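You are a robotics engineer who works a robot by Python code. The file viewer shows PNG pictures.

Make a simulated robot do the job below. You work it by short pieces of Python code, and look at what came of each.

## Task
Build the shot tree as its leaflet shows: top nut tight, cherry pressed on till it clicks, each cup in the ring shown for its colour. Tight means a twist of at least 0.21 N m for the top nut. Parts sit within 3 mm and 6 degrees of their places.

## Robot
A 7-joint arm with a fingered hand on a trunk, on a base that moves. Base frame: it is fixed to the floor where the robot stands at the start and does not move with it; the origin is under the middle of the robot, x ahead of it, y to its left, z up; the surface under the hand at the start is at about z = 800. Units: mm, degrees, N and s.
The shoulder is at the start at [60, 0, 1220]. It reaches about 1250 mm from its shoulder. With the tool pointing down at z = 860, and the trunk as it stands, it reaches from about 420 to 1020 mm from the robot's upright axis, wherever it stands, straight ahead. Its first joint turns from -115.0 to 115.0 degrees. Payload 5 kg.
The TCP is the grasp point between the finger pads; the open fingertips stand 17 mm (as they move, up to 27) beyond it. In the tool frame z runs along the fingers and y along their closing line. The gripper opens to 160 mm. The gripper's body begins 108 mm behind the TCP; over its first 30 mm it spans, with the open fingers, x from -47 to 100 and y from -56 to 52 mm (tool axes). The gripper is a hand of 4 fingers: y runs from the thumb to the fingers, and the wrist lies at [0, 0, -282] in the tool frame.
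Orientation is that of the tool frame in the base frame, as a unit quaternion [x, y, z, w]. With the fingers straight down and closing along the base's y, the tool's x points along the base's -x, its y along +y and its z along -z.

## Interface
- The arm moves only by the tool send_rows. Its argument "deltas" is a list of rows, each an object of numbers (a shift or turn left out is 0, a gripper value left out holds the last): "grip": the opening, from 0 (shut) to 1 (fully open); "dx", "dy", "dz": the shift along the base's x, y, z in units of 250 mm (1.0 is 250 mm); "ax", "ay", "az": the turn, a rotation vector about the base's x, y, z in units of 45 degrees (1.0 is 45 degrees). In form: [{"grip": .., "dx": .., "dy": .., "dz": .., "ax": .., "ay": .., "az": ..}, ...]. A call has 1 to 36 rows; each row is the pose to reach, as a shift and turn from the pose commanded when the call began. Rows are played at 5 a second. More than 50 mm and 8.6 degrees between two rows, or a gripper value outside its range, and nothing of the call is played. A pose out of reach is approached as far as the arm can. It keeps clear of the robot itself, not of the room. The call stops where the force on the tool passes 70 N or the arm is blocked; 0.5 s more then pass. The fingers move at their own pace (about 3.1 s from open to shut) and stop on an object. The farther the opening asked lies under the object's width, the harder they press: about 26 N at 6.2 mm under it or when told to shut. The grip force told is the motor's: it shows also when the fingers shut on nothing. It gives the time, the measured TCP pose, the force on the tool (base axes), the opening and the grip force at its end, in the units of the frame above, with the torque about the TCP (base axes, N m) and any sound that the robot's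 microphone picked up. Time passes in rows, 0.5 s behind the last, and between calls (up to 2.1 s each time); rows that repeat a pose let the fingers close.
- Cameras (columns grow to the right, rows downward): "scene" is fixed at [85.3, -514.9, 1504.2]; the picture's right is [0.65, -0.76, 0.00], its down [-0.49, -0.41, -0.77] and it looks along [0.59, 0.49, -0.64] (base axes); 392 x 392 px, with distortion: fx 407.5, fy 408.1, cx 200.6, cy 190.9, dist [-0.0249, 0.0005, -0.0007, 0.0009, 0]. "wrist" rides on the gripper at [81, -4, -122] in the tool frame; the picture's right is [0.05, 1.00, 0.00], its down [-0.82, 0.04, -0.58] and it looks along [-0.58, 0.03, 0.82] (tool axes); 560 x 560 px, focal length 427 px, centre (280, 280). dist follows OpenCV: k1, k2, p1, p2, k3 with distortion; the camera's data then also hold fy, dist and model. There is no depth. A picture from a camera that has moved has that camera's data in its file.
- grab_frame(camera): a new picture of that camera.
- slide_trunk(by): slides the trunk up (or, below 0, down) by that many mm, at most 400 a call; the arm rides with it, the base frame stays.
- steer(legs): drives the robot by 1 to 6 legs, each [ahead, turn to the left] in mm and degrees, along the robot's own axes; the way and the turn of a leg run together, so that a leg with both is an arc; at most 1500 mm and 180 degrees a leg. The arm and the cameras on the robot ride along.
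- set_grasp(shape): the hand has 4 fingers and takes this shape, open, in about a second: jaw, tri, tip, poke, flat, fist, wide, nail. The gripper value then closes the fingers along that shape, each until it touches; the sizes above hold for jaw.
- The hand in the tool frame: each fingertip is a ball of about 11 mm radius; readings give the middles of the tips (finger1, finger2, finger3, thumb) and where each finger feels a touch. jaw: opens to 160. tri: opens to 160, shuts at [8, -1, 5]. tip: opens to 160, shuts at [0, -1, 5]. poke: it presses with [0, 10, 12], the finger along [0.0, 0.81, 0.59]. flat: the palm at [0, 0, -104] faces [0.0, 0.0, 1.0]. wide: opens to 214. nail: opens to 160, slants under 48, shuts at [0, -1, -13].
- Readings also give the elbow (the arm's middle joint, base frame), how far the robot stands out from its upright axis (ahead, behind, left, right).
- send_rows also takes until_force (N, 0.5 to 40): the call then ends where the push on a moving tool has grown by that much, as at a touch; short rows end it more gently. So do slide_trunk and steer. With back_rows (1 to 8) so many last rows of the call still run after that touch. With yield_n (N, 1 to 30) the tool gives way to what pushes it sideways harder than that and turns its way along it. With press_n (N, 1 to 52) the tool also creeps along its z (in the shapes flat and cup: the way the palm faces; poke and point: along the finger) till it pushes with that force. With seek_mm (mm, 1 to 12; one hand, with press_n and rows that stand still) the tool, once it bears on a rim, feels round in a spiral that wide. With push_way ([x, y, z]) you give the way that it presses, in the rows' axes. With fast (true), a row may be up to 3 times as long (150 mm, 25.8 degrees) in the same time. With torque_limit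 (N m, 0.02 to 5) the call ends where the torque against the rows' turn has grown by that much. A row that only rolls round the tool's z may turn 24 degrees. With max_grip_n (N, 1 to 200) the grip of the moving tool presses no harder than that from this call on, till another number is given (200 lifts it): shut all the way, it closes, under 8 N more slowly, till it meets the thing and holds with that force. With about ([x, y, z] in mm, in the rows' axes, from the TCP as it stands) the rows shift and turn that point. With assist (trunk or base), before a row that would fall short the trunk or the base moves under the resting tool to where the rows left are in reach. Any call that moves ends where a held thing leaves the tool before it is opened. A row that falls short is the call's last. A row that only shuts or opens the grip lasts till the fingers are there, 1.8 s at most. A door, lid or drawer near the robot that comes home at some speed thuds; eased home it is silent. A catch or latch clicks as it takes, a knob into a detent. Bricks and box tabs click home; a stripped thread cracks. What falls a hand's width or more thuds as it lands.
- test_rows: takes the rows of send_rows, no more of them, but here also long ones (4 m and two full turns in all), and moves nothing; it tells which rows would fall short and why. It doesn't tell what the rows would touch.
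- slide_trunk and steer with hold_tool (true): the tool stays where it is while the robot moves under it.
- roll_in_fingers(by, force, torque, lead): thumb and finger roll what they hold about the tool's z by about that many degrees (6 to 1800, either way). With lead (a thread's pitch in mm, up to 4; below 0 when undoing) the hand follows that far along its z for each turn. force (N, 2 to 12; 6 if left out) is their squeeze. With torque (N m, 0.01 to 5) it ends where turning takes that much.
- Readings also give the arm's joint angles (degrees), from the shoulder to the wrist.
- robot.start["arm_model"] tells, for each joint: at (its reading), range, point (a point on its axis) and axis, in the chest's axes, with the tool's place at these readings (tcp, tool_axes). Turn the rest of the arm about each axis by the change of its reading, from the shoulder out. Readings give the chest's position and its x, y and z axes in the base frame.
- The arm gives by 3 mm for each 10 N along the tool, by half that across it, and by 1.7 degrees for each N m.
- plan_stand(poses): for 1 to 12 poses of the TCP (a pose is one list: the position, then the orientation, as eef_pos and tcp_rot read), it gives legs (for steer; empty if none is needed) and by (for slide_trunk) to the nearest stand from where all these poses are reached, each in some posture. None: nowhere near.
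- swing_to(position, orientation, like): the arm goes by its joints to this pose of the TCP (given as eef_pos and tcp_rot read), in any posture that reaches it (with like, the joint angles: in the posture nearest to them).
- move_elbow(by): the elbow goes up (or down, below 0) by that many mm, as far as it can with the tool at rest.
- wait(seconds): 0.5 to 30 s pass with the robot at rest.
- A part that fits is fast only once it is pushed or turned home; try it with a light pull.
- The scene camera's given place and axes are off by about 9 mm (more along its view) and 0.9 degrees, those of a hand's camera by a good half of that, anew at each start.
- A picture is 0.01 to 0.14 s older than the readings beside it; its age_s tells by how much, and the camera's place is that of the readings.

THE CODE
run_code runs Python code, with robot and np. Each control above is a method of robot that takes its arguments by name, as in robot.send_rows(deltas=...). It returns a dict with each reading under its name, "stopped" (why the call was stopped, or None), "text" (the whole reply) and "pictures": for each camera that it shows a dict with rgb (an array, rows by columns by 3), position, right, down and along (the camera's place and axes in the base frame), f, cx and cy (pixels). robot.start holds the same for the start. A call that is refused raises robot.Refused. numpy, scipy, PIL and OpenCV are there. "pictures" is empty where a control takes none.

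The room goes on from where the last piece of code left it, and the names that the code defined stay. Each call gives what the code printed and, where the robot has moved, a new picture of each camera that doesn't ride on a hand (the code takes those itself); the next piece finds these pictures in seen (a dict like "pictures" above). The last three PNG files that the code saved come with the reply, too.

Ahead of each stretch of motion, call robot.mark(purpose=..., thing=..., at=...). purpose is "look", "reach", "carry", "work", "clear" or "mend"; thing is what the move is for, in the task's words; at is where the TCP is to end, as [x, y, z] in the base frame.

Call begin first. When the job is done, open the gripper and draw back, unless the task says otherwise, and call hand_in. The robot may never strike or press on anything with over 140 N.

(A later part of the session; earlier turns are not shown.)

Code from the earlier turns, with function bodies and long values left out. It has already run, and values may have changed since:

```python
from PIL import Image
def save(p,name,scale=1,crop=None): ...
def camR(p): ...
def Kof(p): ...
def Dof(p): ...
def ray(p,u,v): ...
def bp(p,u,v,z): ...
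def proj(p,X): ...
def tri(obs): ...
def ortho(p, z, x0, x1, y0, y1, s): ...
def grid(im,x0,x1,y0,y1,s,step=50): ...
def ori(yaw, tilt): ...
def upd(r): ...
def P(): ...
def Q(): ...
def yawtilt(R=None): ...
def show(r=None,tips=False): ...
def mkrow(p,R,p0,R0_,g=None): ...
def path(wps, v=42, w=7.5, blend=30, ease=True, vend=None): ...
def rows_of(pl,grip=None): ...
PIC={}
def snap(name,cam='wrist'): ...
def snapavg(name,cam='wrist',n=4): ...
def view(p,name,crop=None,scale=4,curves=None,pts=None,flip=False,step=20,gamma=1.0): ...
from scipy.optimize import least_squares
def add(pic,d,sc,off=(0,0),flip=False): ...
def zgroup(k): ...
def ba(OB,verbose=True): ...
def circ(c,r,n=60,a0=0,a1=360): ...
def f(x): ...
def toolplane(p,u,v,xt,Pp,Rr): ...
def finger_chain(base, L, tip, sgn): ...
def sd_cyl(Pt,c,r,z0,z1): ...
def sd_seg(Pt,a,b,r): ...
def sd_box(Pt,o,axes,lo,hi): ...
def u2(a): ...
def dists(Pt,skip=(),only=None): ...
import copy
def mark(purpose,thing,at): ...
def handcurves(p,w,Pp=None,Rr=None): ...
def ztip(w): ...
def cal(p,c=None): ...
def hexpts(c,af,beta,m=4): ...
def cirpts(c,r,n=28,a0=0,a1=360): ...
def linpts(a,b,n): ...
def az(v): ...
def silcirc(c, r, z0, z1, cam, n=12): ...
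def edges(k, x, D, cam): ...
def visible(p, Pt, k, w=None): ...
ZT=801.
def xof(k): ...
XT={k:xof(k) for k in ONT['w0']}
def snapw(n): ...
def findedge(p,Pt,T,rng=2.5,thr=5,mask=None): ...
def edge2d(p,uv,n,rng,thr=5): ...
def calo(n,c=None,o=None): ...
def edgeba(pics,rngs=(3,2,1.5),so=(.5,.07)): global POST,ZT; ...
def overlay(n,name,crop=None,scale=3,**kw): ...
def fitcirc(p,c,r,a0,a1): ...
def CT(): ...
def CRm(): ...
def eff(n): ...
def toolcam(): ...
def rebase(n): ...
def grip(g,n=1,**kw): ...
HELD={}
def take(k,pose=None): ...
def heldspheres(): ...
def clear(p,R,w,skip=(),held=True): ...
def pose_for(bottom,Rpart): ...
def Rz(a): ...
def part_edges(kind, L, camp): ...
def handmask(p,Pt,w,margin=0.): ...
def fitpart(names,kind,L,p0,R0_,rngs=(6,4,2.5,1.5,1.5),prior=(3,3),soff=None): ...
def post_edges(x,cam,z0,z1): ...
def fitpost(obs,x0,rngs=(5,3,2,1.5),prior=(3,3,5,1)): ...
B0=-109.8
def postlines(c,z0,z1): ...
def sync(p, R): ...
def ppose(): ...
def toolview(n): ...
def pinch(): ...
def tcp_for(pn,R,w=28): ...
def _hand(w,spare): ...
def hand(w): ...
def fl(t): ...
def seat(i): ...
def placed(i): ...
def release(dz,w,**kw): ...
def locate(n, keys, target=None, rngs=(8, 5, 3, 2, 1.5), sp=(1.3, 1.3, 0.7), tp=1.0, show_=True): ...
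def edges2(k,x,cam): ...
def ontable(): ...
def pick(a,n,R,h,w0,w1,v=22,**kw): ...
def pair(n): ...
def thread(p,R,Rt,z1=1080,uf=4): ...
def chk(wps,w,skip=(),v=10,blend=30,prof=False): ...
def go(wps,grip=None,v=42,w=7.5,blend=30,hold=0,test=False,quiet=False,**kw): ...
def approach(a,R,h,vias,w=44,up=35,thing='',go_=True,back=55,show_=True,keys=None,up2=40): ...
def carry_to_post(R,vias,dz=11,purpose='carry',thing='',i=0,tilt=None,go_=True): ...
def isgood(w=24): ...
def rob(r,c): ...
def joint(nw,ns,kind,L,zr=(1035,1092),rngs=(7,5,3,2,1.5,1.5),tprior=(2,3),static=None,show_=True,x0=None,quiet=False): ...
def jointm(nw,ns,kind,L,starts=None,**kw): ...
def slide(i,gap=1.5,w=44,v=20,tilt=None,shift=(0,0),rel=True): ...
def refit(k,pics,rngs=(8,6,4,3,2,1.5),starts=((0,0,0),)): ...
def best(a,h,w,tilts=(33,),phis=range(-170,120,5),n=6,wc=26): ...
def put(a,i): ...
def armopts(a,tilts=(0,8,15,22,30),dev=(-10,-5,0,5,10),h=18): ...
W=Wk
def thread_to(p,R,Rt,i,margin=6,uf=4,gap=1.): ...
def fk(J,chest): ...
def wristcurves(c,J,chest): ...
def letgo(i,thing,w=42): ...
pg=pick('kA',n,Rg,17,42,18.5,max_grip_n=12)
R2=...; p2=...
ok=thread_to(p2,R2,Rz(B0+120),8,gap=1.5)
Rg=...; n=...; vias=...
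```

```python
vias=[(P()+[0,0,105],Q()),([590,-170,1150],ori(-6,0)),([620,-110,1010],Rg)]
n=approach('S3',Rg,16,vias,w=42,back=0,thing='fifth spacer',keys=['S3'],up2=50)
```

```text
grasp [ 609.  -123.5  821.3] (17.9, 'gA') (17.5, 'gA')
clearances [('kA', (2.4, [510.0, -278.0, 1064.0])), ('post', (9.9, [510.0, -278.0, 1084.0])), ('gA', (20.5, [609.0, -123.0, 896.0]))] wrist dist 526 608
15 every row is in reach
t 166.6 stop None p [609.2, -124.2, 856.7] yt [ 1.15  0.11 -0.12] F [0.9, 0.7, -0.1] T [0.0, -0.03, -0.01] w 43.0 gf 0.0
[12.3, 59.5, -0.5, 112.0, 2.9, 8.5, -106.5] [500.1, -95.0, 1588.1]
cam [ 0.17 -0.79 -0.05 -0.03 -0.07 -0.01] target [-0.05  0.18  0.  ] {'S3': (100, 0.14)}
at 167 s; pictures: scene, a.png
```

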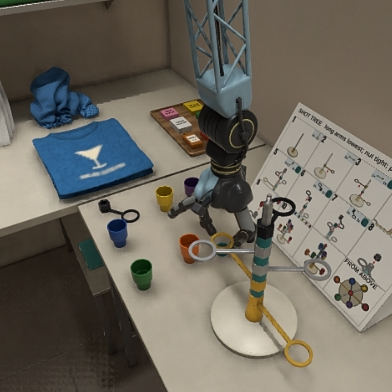

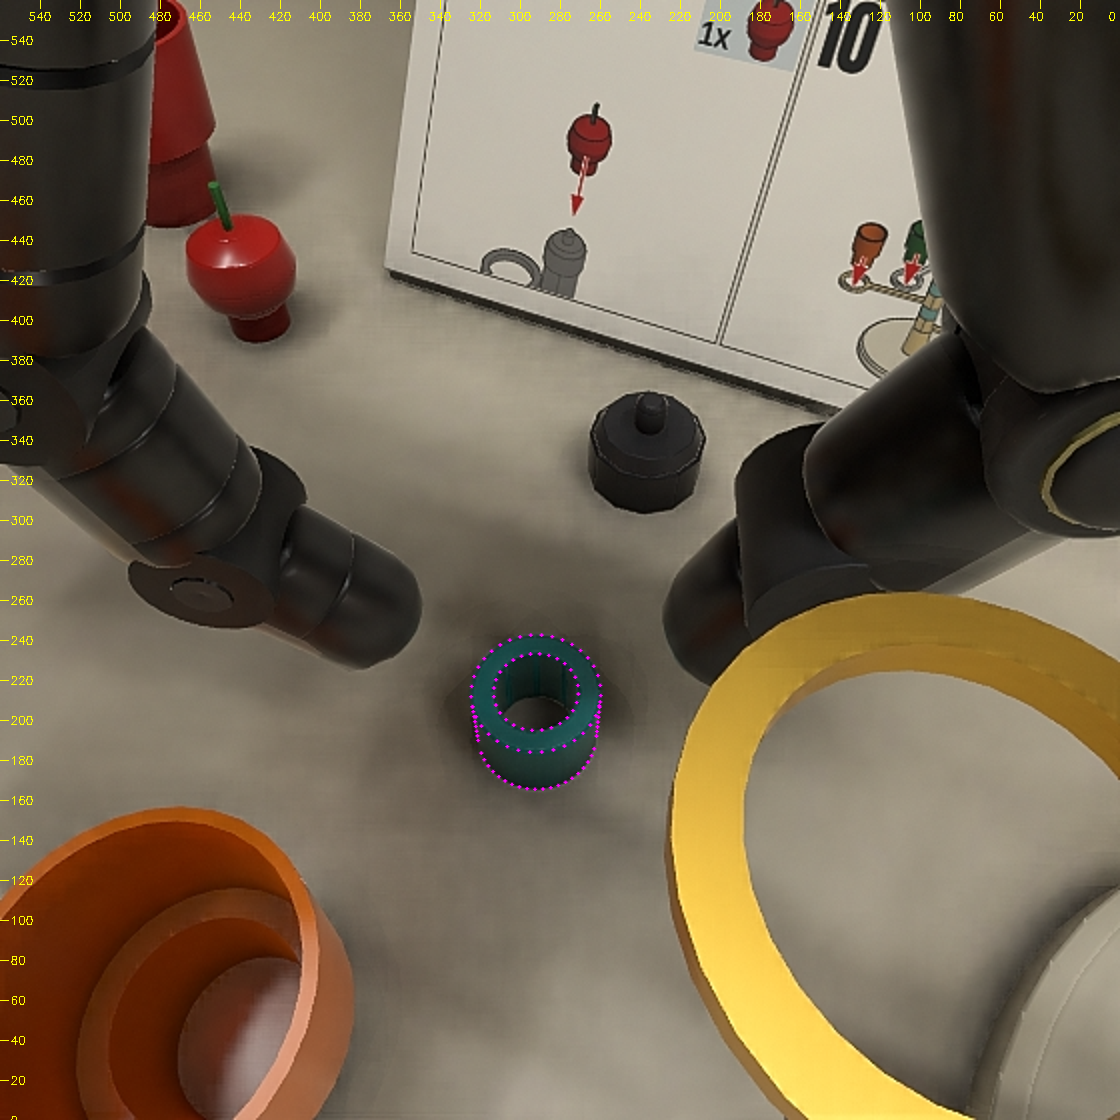

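```python
pg=pick('S3',n,Rg,16,42,18.5,max_grip_n=10)
if isgood():
    take('S3',(pg,Rg)); HELD['t']=HELD['t']+[0,0,-.5]
    if carry_to_post(Rz(15),[(P()+[4,3,170],Q()),([590,-165,1140],ori(8,0))],thing='fifth spacer',i=9):
        nw,ns=pair('30'); p2,R2,x=jointm(nw,ns,'sp',0,starts=[(0,0,0),(2,0,0),(-2,0,0)],zr=(1072,1092))
```

```text
rebase by [-0.18 -0.97 -2.83]
step [ -0.1   1.8 -32.5] (17.8, 'gA') (17.5, 'gA')
t 169.2 stop None p [609.8, -122.4, 821.9] yt [ 1.15  0.11 -0.12] F [0.5, -0.4, -0.1] T [-0.01, 0.02, 0.01] w 23.8 gf 10.8
    touch: [-, [-0.1, 12.4, 5.1], -, [-0.2, -11.2, 3.4]]
   tips [[30.4, 110.6, -4.3], [-0.5, 20.3, 4.9], [-28.9, 108.7, -4.5], [0.0, -22.0, 3.8]] J [12.3, 63.1, -0.3, 110.0, 2.4, 6.7, -106.0]
to [ 510.  -281.  1148.7] [15.  0.  0.]
clearances [('post', (7.0, [510.0, -281.0, 1149.0])), ('gA', (18.4, [610.0, -122.0, 827.0])), ('kA', (50.4, [612.0, -123.0, 997.0]))] wrist dist 534 620
13 every row is in reach
t 172.4 stop None p [508.5, -279.6, 1148.1] yt [14.7  -0.24 -0.08] F [0.3, -0.6, -0.5] T [-0.01, -0.02, 0.0] w 23.3 gf 9.8
    touch: [-, [-0.2, 11.7, 4.3], -, [-0.2, -11.7, 2.8]]
[30.9, 25.5, -1.1, 123.3, 0.5, 31.4, -137.0] [278.5, -130.5, 1802.4]
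[164, 164, 164]
in hand [-0.23  0.84  0.6   0.13 -0.42  0.01] cam [-0.77 -1.42 -0.98 -0.1   0.01 -0.02] [(86, 0.24), (73, 0.16)] 40 score 164
part [ 508.18 -281.5  1127.75] off post [-1.82 -0.5 ] ypr [14.66 -0.2  -0.19] tcp-reading [-0.26 -2.74  0.95]
at 172 s; pictures: scene, a.png, b.png
```

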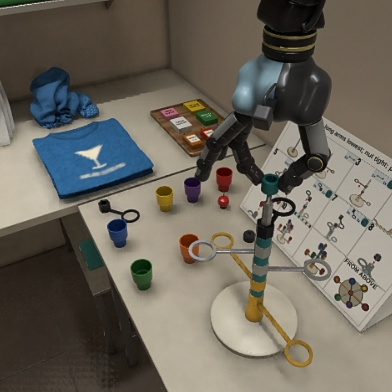

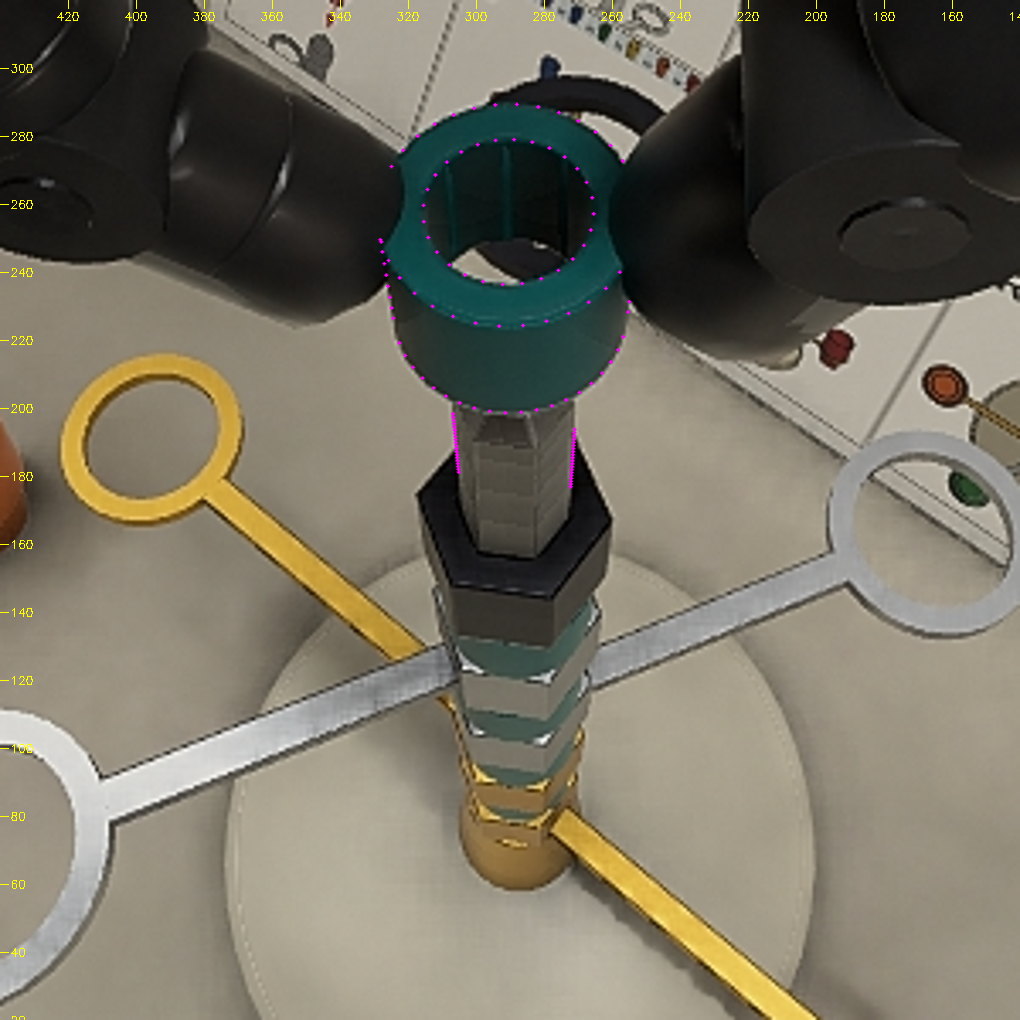

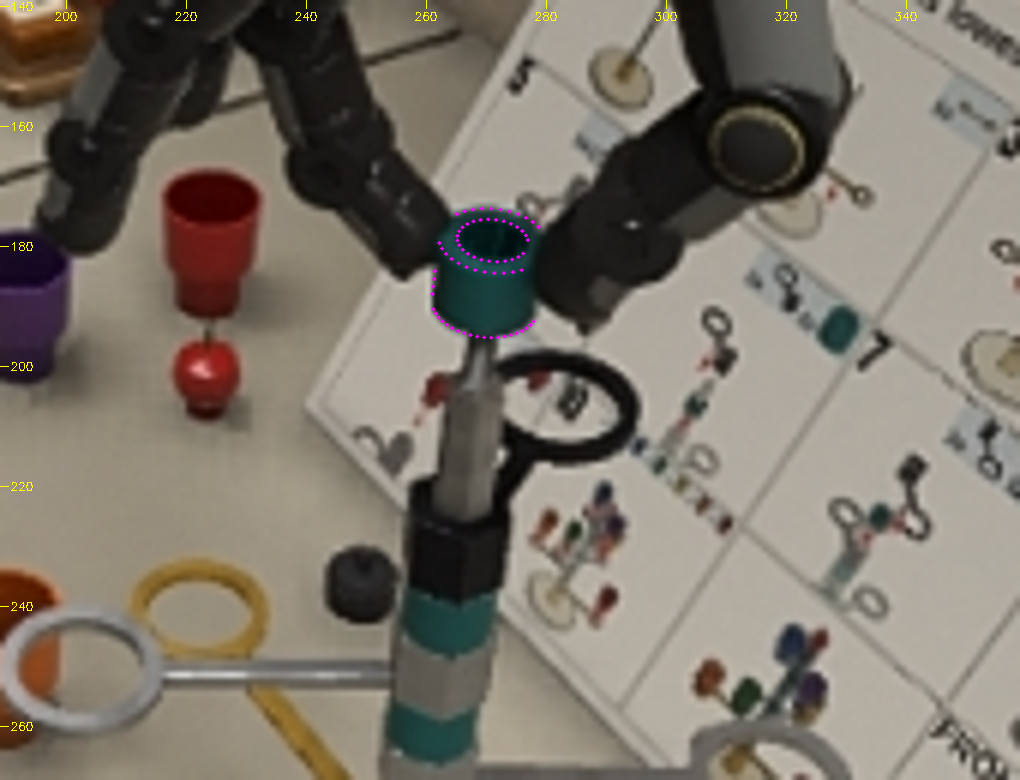

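```python
ok=thread_to(p2,R2,Rz(15),9,gap=1.5)
if ok:
    letgo(9,'fifth spacer')
    nw,ns=pair('31'); view(PIC[nw],'b.png',(100,40,480,400),2,flip=True)
    Rg=ori(W['kB']['beta']+150,0)
    vias=[(P()+[0,0,85],Q()),([515,-150,1145],ori(28,0)),([528,170,960],Rg)]
    n=approach('kB',Rg,17,vias,w=42,back=0,thing='second short (black) arm',keys=['kB'],go_=False,up2=30)
```

```text
down to 1061.5 seat 1060.0
7 every row is in reach
t 175.5 stop None p [511.5, -280.9, 1083.9] yt [15.17 -0.48 -0.17] F [0.4, -0.1, -0.8] T [0.0, 0.01, -0.02] w 23.2 gf 10.0
    touch: [-, [-1.0, 11.8, 4.7], -, [-0.4, -12.0, 3.6]]
part [ 511.1 -282.9 1063.6] [31.2, 32.6, -0.5, 123.4, -0.2, 24.2, -136.5] [321.1, -158.2, 1769.8]
t 177.1 stop None p [511.6, -281.0, 1084.1] yt [15.17 -0.26 -0.2 ] F [-0.2, -0.4, 0.0] T [0.01, 0.03, 0.02] w 43.4 gf 0.1
    mean force: [0.07, 0.01, 0.06]
grasp [529.5 202.6 822.3] (55.5, 'shirt') (50.2, 'shirt')
clearances [('S3', (6.5, [512.0, -281.0, 1089.0])), ('post', (11.6, [512.0, -281.0, 1109.0])), ('kB', (21.2, [529.0, 203.0, 857.0])), ('blue', (98.5, [528.0, 177.0, 942.0]))] wrist dist 461 561
18 every row is in reach
at 177 s; pictures: scene, b.png
```

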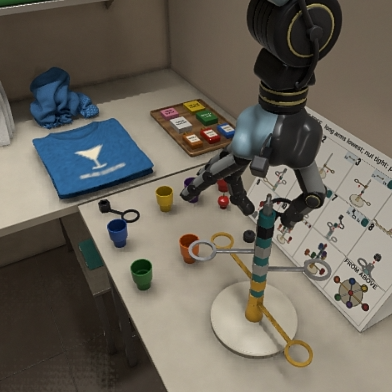

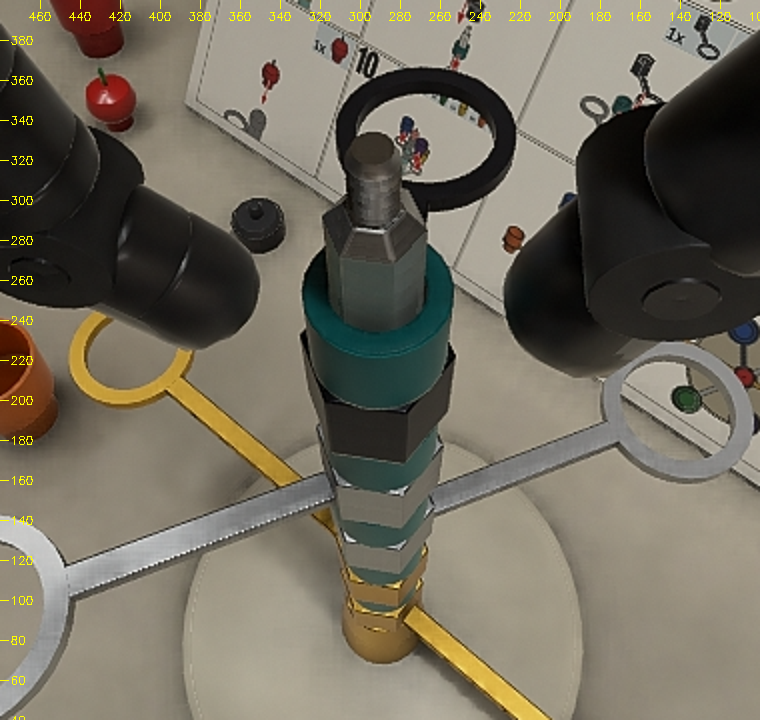

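```python
n=approach('kB',Rg,17,vias,w=42,back=0,thing='second short (black) arm',keys=['kB'],up2=30)
```

```text
grasp [529.5 202.6 822.3] (55.5, 'shirt') (50.2, 'shirt')
clearances [('S3', (6.5, [512.0, -281.0, 1089.0])), ('post', (11.6, [512.0, -281.0, 1109.0])), ('kB', (21.2, [529.0, 203.0, 857.0])), ('blue', (98.5, [528.0, 177.0, 942.0]))] wrist dist 461 561
18 every row is in reach
t 181.2 stop None p [529.7, 204.0, 856.5] yt [7.897e+01 6.000e-02 2.500e-01] F [0.1, -0.3, 0.1] T [0.03, 0.02, 0.0] w 43.8 gf 0.1
[-22.0, 58.2, 1.4, 118.9, -18.0, 3.3, -128.3] [472.6, 165.2, 1596.7]
cam [ 0.25  0.49 -1.29  0.05 -0.06 -0.  ] target [-0.07 -0.13 -0.03] {'kB': (118, 0.25)}
at 181 s; pictures: scene, a.png
```

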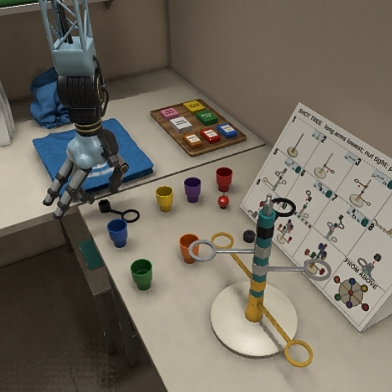

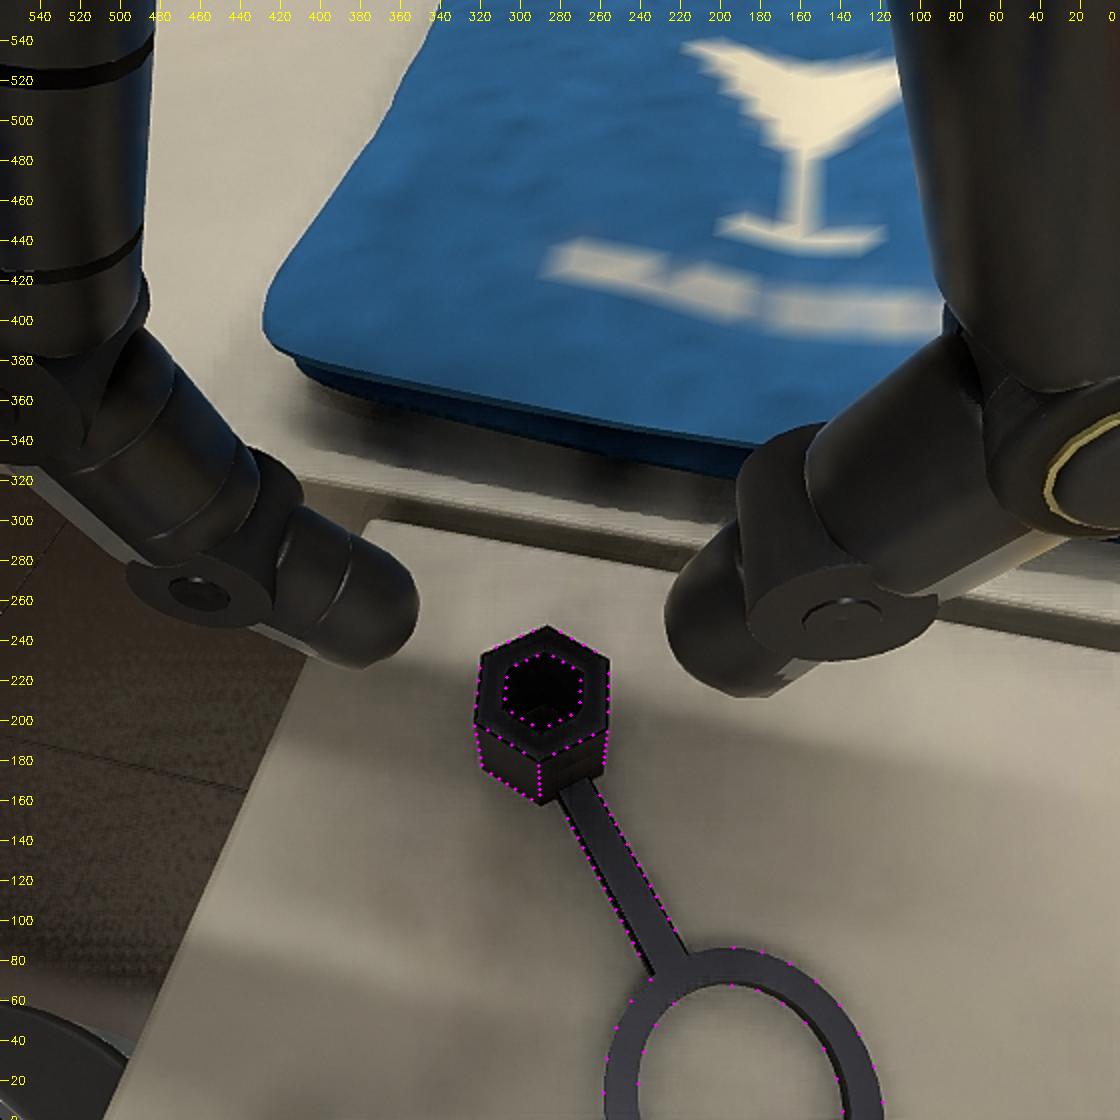

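```python
Rg=ori(W['kB']['beta']+150,0)
pg=pick('kB',n,Rg,17,42,18.5,max_grip_n=12)
if isgood():
    take('kB',(pg,Rg)); HELD['t']=HELD['t']+[0,0,-.7]
    if carry_to_post(Rz(B0+300),[(P()+[0,0,110],ori(75,0)),([520,-100,1130],ori(5,0))],dz=16,thing='second short (black) arm',i=10):
        nw,ns=pair('32'); p2,R2,x=jointm(nw,ns,'arm',75.25,zr=(1086,1097))
```

```text
rebase by [ 0.39 -1.   -0.77]
step [ -0.7  -0.6 -33.4] (55.6, 'shirt') (50.3, 'shirt')
t 183.7 stop None p [529.2, 202.8, 822.0] yt [ 7.945e+01 -4.100e-01  4.000e-02] F [0.5, -0.3, 0.6] T [-0.01, -0.02, -0.01] w 22.5 gf 12.0
    touch: [-, [-0.4, 13.5, 5.9], -, [-0.2, -12.6, 4.1]]
   tips [[29.9, 111.6, -4.3], [-0.9, 20.1, 5.7], [-30.7, 113.4, -5.3], [0.2, -23.9, 3.7]] J [-23.5, 62.2, 0.1, 116.9, -18.5, 1.2, -127.5]
to [ 510.  -281.  1154.5] [-19.8   0.   -0. ]
clearances [('post', (12.0, [510.0, -281.0, 1154.0])), ('blue', (43.4, [529.0, 203.0, 877.0])), ('yellow', (47.7, [529.0, 203.0, 827.0])), ('eB', (96.9, [522.0, -47.0, 1095.0]))] wrist dist 463 575
18 every row is in reach
t 187.8 stop None p [509.5, -280.1, 1154.3] yt [-19.23   0.23   0.04] F [0.8, 0.2, 0.6] T [0.03, -0.02, -0.02] w 22.6 gf 12.3
    touch: [-, [-0.2, 14.0, 5.8], -, [0.1, -12.7, 3.6]]
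[20.4, 25.3, -13.6, 123.3, 11.0, 32.2, -112.8] [292.1, -96.3, 1803.3]
[197, 197, 197, 198, 197, 198, 198]
in hand [-0.8   0.02 -0.13  0.87 -1.88 -0.35] cam [ 0.19 -2.24 -0.71  0.01  0.01 -0.05] [(110, 0.29), (117, 0.17)] 40 score 197
part [ 508.97 -283.41 1133.69] off post [-1.03 -2.41] ypr [-169.07    1.38    1.7 ] tcp-reading [-1.36 -3.07  0.76]
at 188 s; pictures: scene, a.png, b.png
```

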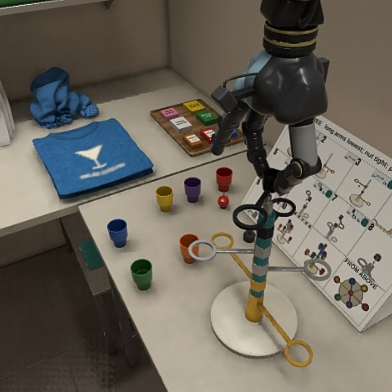

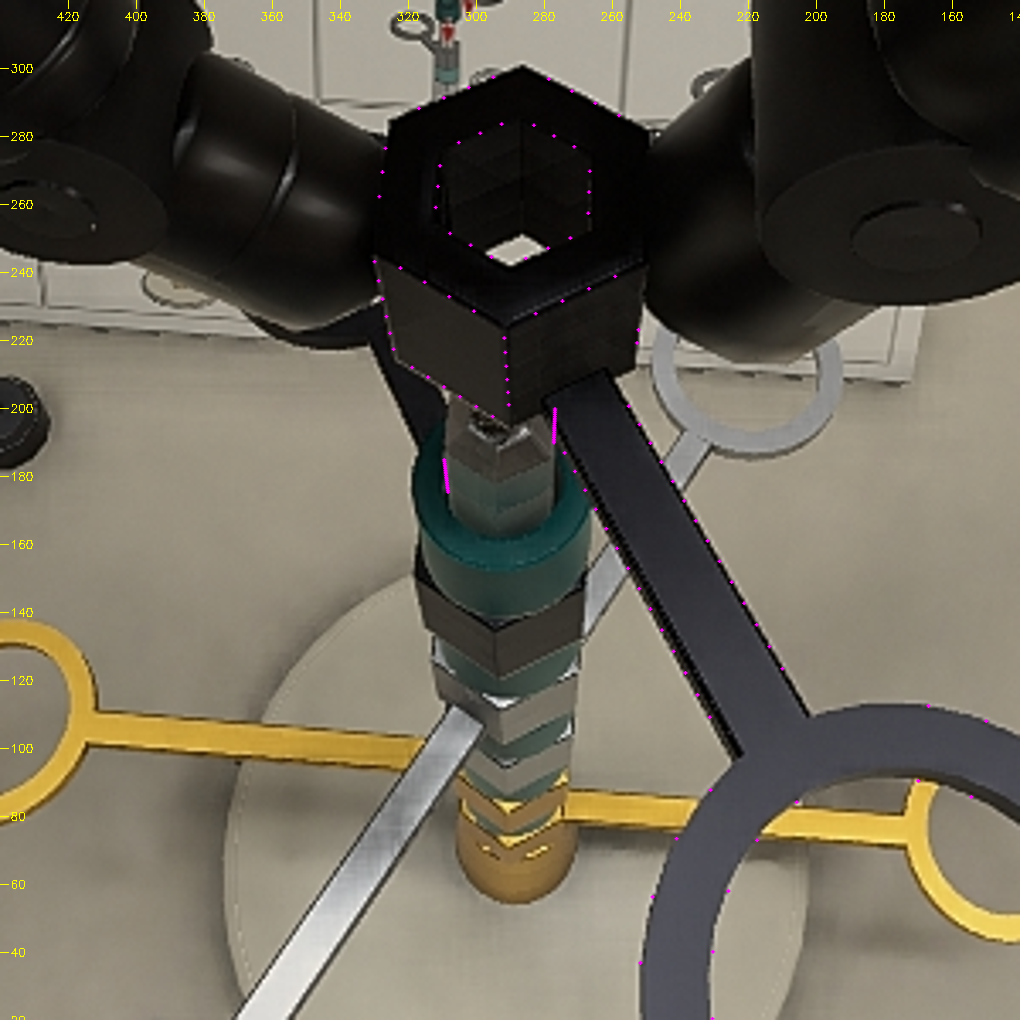

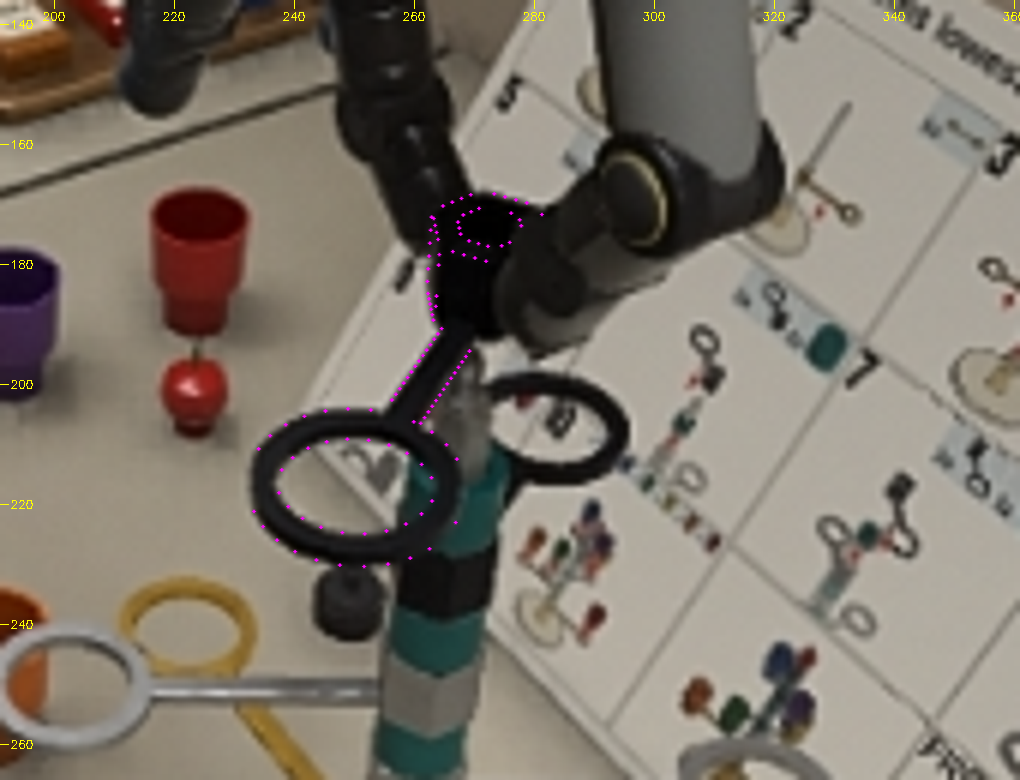

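```python
ok=thread_to(p2,R2,Rz(B0+300),10,gap=1.5)
if ok: letgo(10,'second short (black) arm')
nw,ns=pair('33'); view(PIC[nw],'a.png',(170,130,410,370),4,flip=True,gamma=.6)
def tile(items,name):
    ims=[]
    for n,X_,r,sc in items:
        c=proj(calo(n),X_)[0].astype(int); view(PIC[n],'t.png',(c[0]-r,c[1]-r,c[0]+r,c[1]+r),sc,flip=True,gamma=.55,step=10); ims.append(np.array(Image.open('t.png')))
    h=min(i.shape[0] for i in ims); Image.fromarray(np.hstack([i[:h] for i in ims])).save(name)
np_=W['nut']['p']+[0,0,12]; cp=W['cherry']['p']+[0,0,22]
tile([('waS3',np_,45,7),('wakA',np_,45,7),('wagA',np_,21,15)],'b.png')
tile([('waS3',cp,45,7),('wakA',cp,45,7),('waS1',cp,45,7)],'c.png')
```

```text
down to 1081.5 seat 1080.0
6 every row is in reach
t 190.3 stop None p [511.6, -279.7, 1101.6] yt [-20.41  -1.87   0.71] F [-0.3, 0.2, -0.3] T [0.04, 0.0, -0.03] w 22.6 gf 12.3
    touch: [-, [-0.2, 13.7, 6.3], -, [-0.3, -13.4, 3.4]]
part [ 510.4 -282.5 1080.9] [22.3, 31.4, -11.5, 122.2, 12.8, 29.6, -113.0] [331.8, -122.0, 1771.5]
t 191.8 stop None p [511.4, -279.8, 1101.9] yt [-20.41  -1.87   0.71] F [0.0, -0.3, 0.0] T [0.0, 0.02, 0.0] w 42.5 gf 0.0
    mean force: [-0.12, -0.06, -0.43]
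at 192 s; pictures: scene, b.png, t.png, c.png
```

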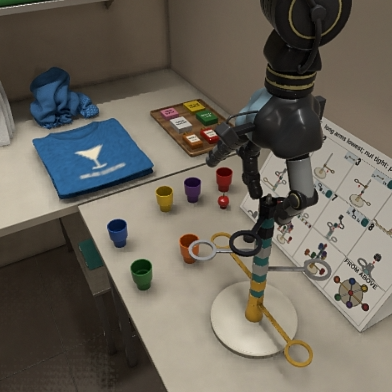

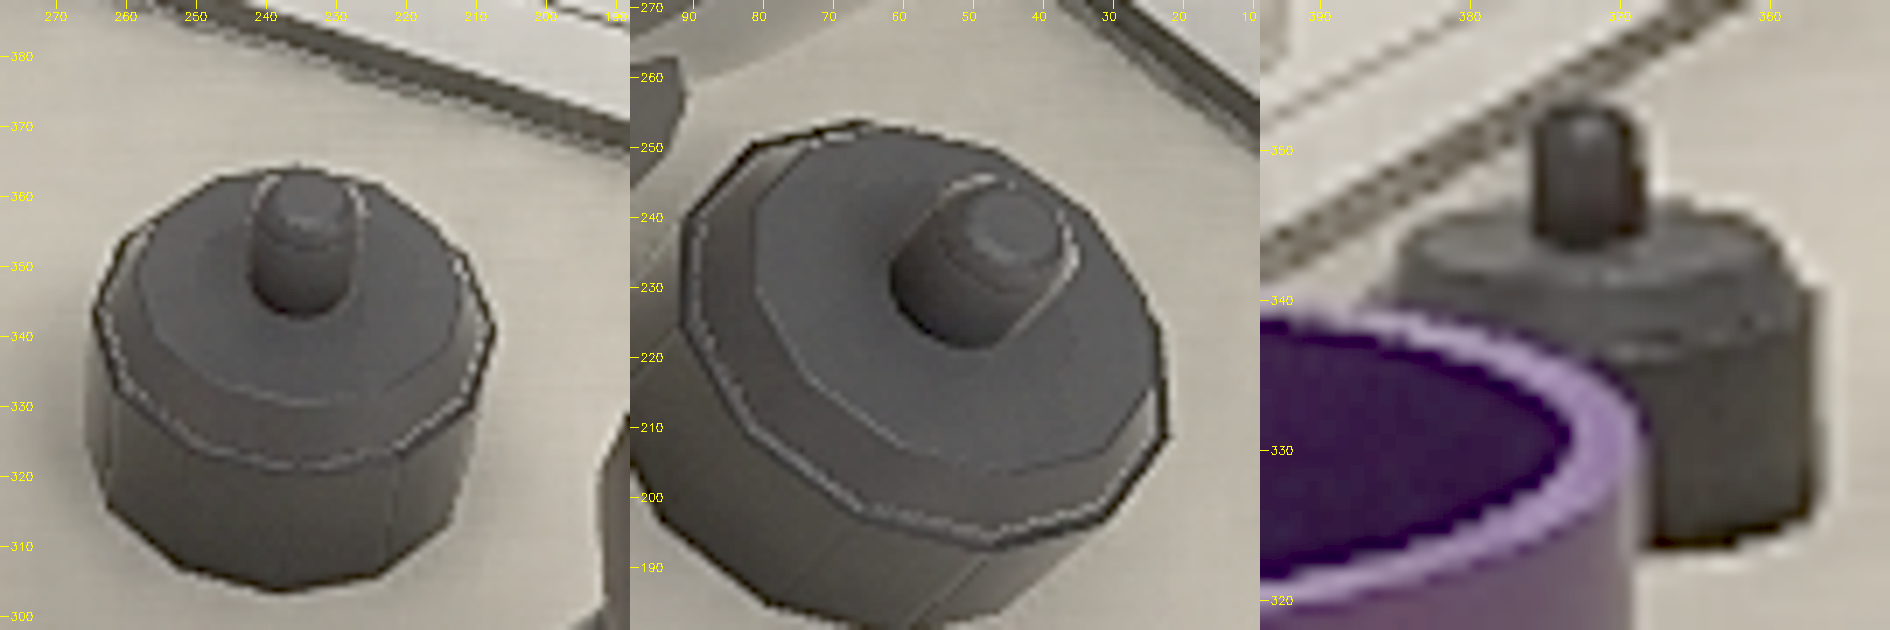

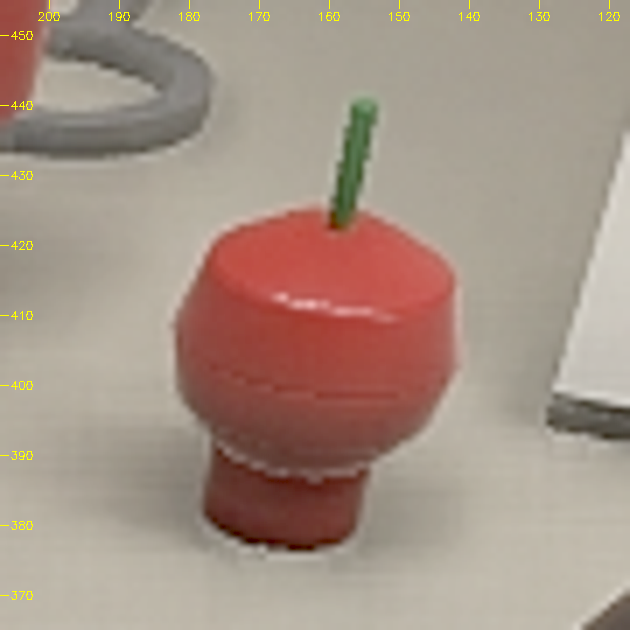

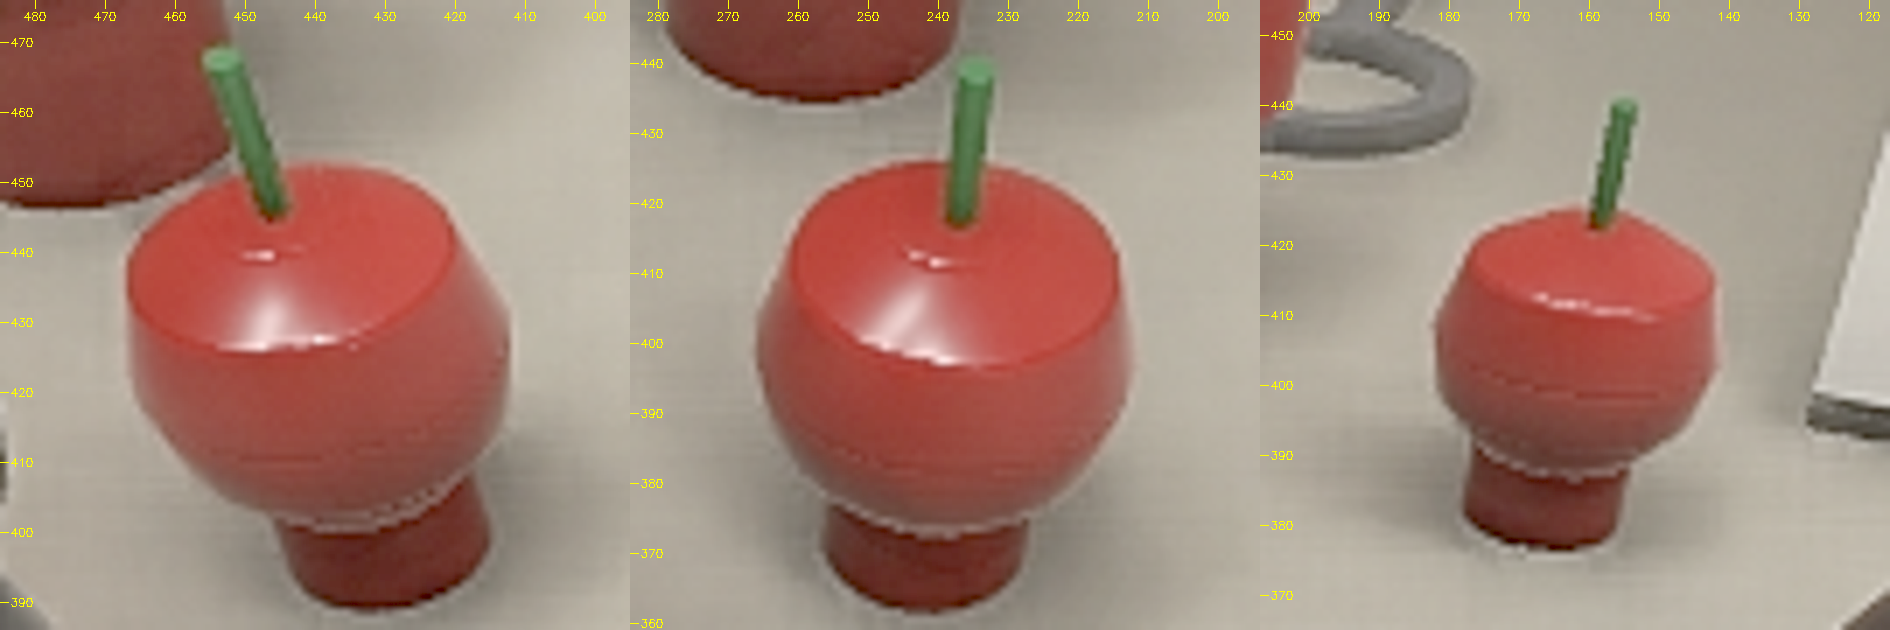

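```python
from scipy.spatial import ConvexHull
SH=dict(nut=dict(R=15.,h1=16.,r2=13.5,r3=12.,h2=20.,rp=4.,h3=27.5,rp2=2.8,h4=29.5),
        cherry=dict(r0=8.5,h0=10.,r1=9.5,r2=15.,h2=20.,r3=13.,h3=29.,r4=4.,h4=35.),
        cup=dict(r0=15.,r1=16.5,hs=22.,r2=20.,R=22.6,H=57.))
def rings(kind,D):
    # convex pieces, each a list of (r,z,sides)
    if kind=='nut': return [[(D['R'],0,12),(D['R'],D['h1'],12)],[(D['r2'],D['h1'],12),(D['r3'],D['h2'],12)],[(D['rp'],D['h2'],24),(D['rp'],D['h3'],24),(D['rp2'],D['h4'],24)]]
    if kind=='cherry': return [[(D['r0'],0,48),(D['r0'],D['h0'],48)],[(D['r1'],D['h0'],48),(D['r2'],D['h2'],48),(D['r3'],D['h3'],48),(D['r4'],D['h4'],48)]]
    if kind=='cup': return [[(D['r0'],0,48),(D['r1'],D['hs'],48)],[(D['r2'],D['hs'],48),(D['R'],D['H'],48)]]
def verts(kind,D): return [np.vstack([cirpts(np.array([0,0,z]),r,n)[0] for r,z,n in pc]) for pc in rings(kind,D)]
def outline(kind,camp,D=None,step=1.6):
    V=verts(kind,D or SH[kind]); a=-camp+[0,0,15]; a=a/np.linalg.norm(a); b=np.cross(a,[0,0,1.]); b/=np.linalg.norm(b); c=np.cross(a,b)
    pr=lambda X_:np.c_[(X_-camp)@b,(X_-camp)@c]/((X_-camp)@a)[:,None]*np.linalg.norm(camp)
    H=[ConvexHull(pr(v)) for v in V]; out=[]; off=np.cumsum([0]+[len(v) for v in V])
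    for i,(v,h) in enumerate(zip(V,H)):
        idx=h.vertices; acc=0
        for j,k in zip(idx,np.roll(idx,-1)):
            L=np.linalg.norm(h.points[j]-h.points[k]); 
            while acc<L:
                t=acc/L; acc+=step; q=pr((v[j]*(1-t)+v[k]*t)[None])[0]
                if all((g.equations[:,:2]@q+g.equations[:,2]).max()>.6 for m,g in enumerate(H) if m!=i): out.append((off[i]+j,off[i]+k,t))
            acc-=L
    return np.array(out)
def outpts(kind,o,D=None):
    V=np.vstack(verts(kind,D or SH[kind])); A=V[o[:,0].astype(int)]; B=V[o[:,1].astype(int)]; t=o[:,2:3]; T=B-A
    return A*(1-t)+B*t,T/np.linalg.norm(T,axis=1)[:,None]
_pe=part_edges if '_pe' not in globals() else _pe
def part_edges(kind,L,camp):
    if kind in SH: return outpts(kind,outline(kind,camp))
    return _pe(kind,L,camp)
def fitshape(kind,obs,rngs=(6,4,3,2,1.5,1.5),yaw0=0):
    keys=list(SH[kind]); names=sorted({k for n,k in obs}); D0=np.array([SH[kind][k] for k in keys])
    x=np.r_[D0,np.concatenate([np.r_[W[k]['p'][:2],W[k].get('yaw',yaw0)] for k in names]),np.zeros(3*len(obs))]; x0=x.copy(); nk=len(keys); i2=nk+3*len(names)
    def get(x,i):
        y=x[nk+3*names.index(obs[i][1]):][:3]; return np.r_[y[:2],ZT]+x[i2+3*i:][:3],Rz(y[2])
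    for rng in rngs:
        M=[]; D=dict(zip(keys,x[:nk]))
        for i,(n,k) in enumerate(obs):
            c=calo(n); p,R=get(x,i); o=outline(kind,R.inv().apply(c['position']-p),D); E,T=outpts(kind,o,D); Pt=p+R.apply(E)
            q,nn,ok=findedge(c,Pt,R.apply(T),rng,8); ok&=visible(c,Pt,k); M.append((c,o[ok],q[ok],nn[ok]))
        def f(x):
            D=dict(zip(keys,x[:nk])); r=[]
            for i,(c,o,q,nn) in enumerate(M):
                if len(o): p,R=get(x,i); r.append(((proj(c,p+R.apply(outpts(kind,o,D)[0]))-q)*nn).sum(1)/.5)
            return np.r_[rob(np.concatenate(r),max(1,rng*.5)),(x[:nk]-D0)/1.5,(x[nk:i2]-x0[nk:i2])/8,x[i2:]/.4]
        s=least_squares(f,x,max_nfev=10); x=s.x
    SH[kind]=dict(zip(keys,x[:nk])); print(kind,{k:round(float(v),1) for k,v in SH[kind].items()},'med',np.median(np.abs(s.fun))*.5,[len(m[1]) for m in M])
    for j,k in enumerate(names):
        y=x[nk+3*j:][:3]; print(k,np.round(W[k]['p'],1),'->',np.round(y,1)); W[k]['p']=np.r_[y[:2],ZT]; W[k]['yaw']=y[2]; XT[k]=y.copy()
    ims=[]
    for i,(c,o,q,nn) in enumerate(M[:3]):
        p,R=get(x,i); uv=proj(c,p+R.apply(outpts(kind,o)[0])); m=uv.mean(0).astype(int); r_=int(np.abs(uv-m).max()+8)
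        view(c,'t.png',(m[0]-r_,m[1]-r_,m[0]+r_,m[1]+r_),250/r_,pts=uv,flip=True,gamma=.6,step=0); ims.append(np.array(Image.open('t.png'))[:495,:495])
    return np.hstack(ims)
Wsave=copy.deepcopy(W)
for k in list(W):
    if W[k].get('on_table',True) is False: W.pop(k)
i1=fitshape('nut',[('waS3','nut'),('wakA','nut'),('wagA','nut'),('w2','nut')])
i2=fitshape('cherry',[('waS3','cherry'),('wakA','cherry'),('waS1','cherry'),('w0','cherry')])
i3=fitshape('cup',[('waS2','yellow'),('wakA','purple'),('wagA','yellow'),('waS2','purple'),('wakA','red'),('waS1','yellow'),('w3','orange'),('wagA','orange'),('w2','orange'),('w2','green'),('w0','red')])
for k in Wsave:
    if k not in W: W[k]=Wsave[k]
Image.fromarray(np.vstack([i1,i2,i3])).save('b.png')
view(PIC['w33'],'a.png',(170,130,410,370),4,flip=True,gamma=.6)
```

```text
nut {'R': 14.9, 'h1': 14.0, 'r2': 13.5, 'r3': 11.8, 'h2': 17.9, 'rp': 3.5, 'h3': 26.3, 'rp2': 1.6, 'h4': 29.1} med 0.08639520500550277 [53, 42, 42, 47]
nut [ 688.4 -146.5  801. ] -> [ 686.5 -145.3    0.9]
cherry {'r0': 8.7, 'h0': 13.3, 'r1': 13.1, 'r2': 15.2, 'h2': 20.0, 'r3': 12.9, 'h3': 28.9, 'r4': 3.5, 'h4': 34.2} med 0.11797453007433553 [66, 68, 69, 60]
cherry [738.  -25.8 801. ] -> [736.8 -26.7   4.6]
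cup {'r0': 14.8, 'r1': 16.4, 'hs': 25.6, 'r2': 20.6, 'R': 22.4, 'H': 57.2} med 0.19069930557919246 [121, 125, 107, 128, 106, 127, 125, 98, 116, 84, 109]
green [425.9 -54.7 800.1] -> [ 4.271e+02 -5.390e+01  3.000e-01]
orange [546.  -80.9 800.1] -> [546.7 -79.1  -8.4]
purple [709.1  54.9 800.1] -> [708.2  54.6   2.1]
red [798.4  19.9 800.1] -> [797.9  19.9  -2.8]
yellow [635.3  84.9 800.1] -> [635.4  85.1   1. ]
at 192 s; pictures: t.png, b.png, a.png
```

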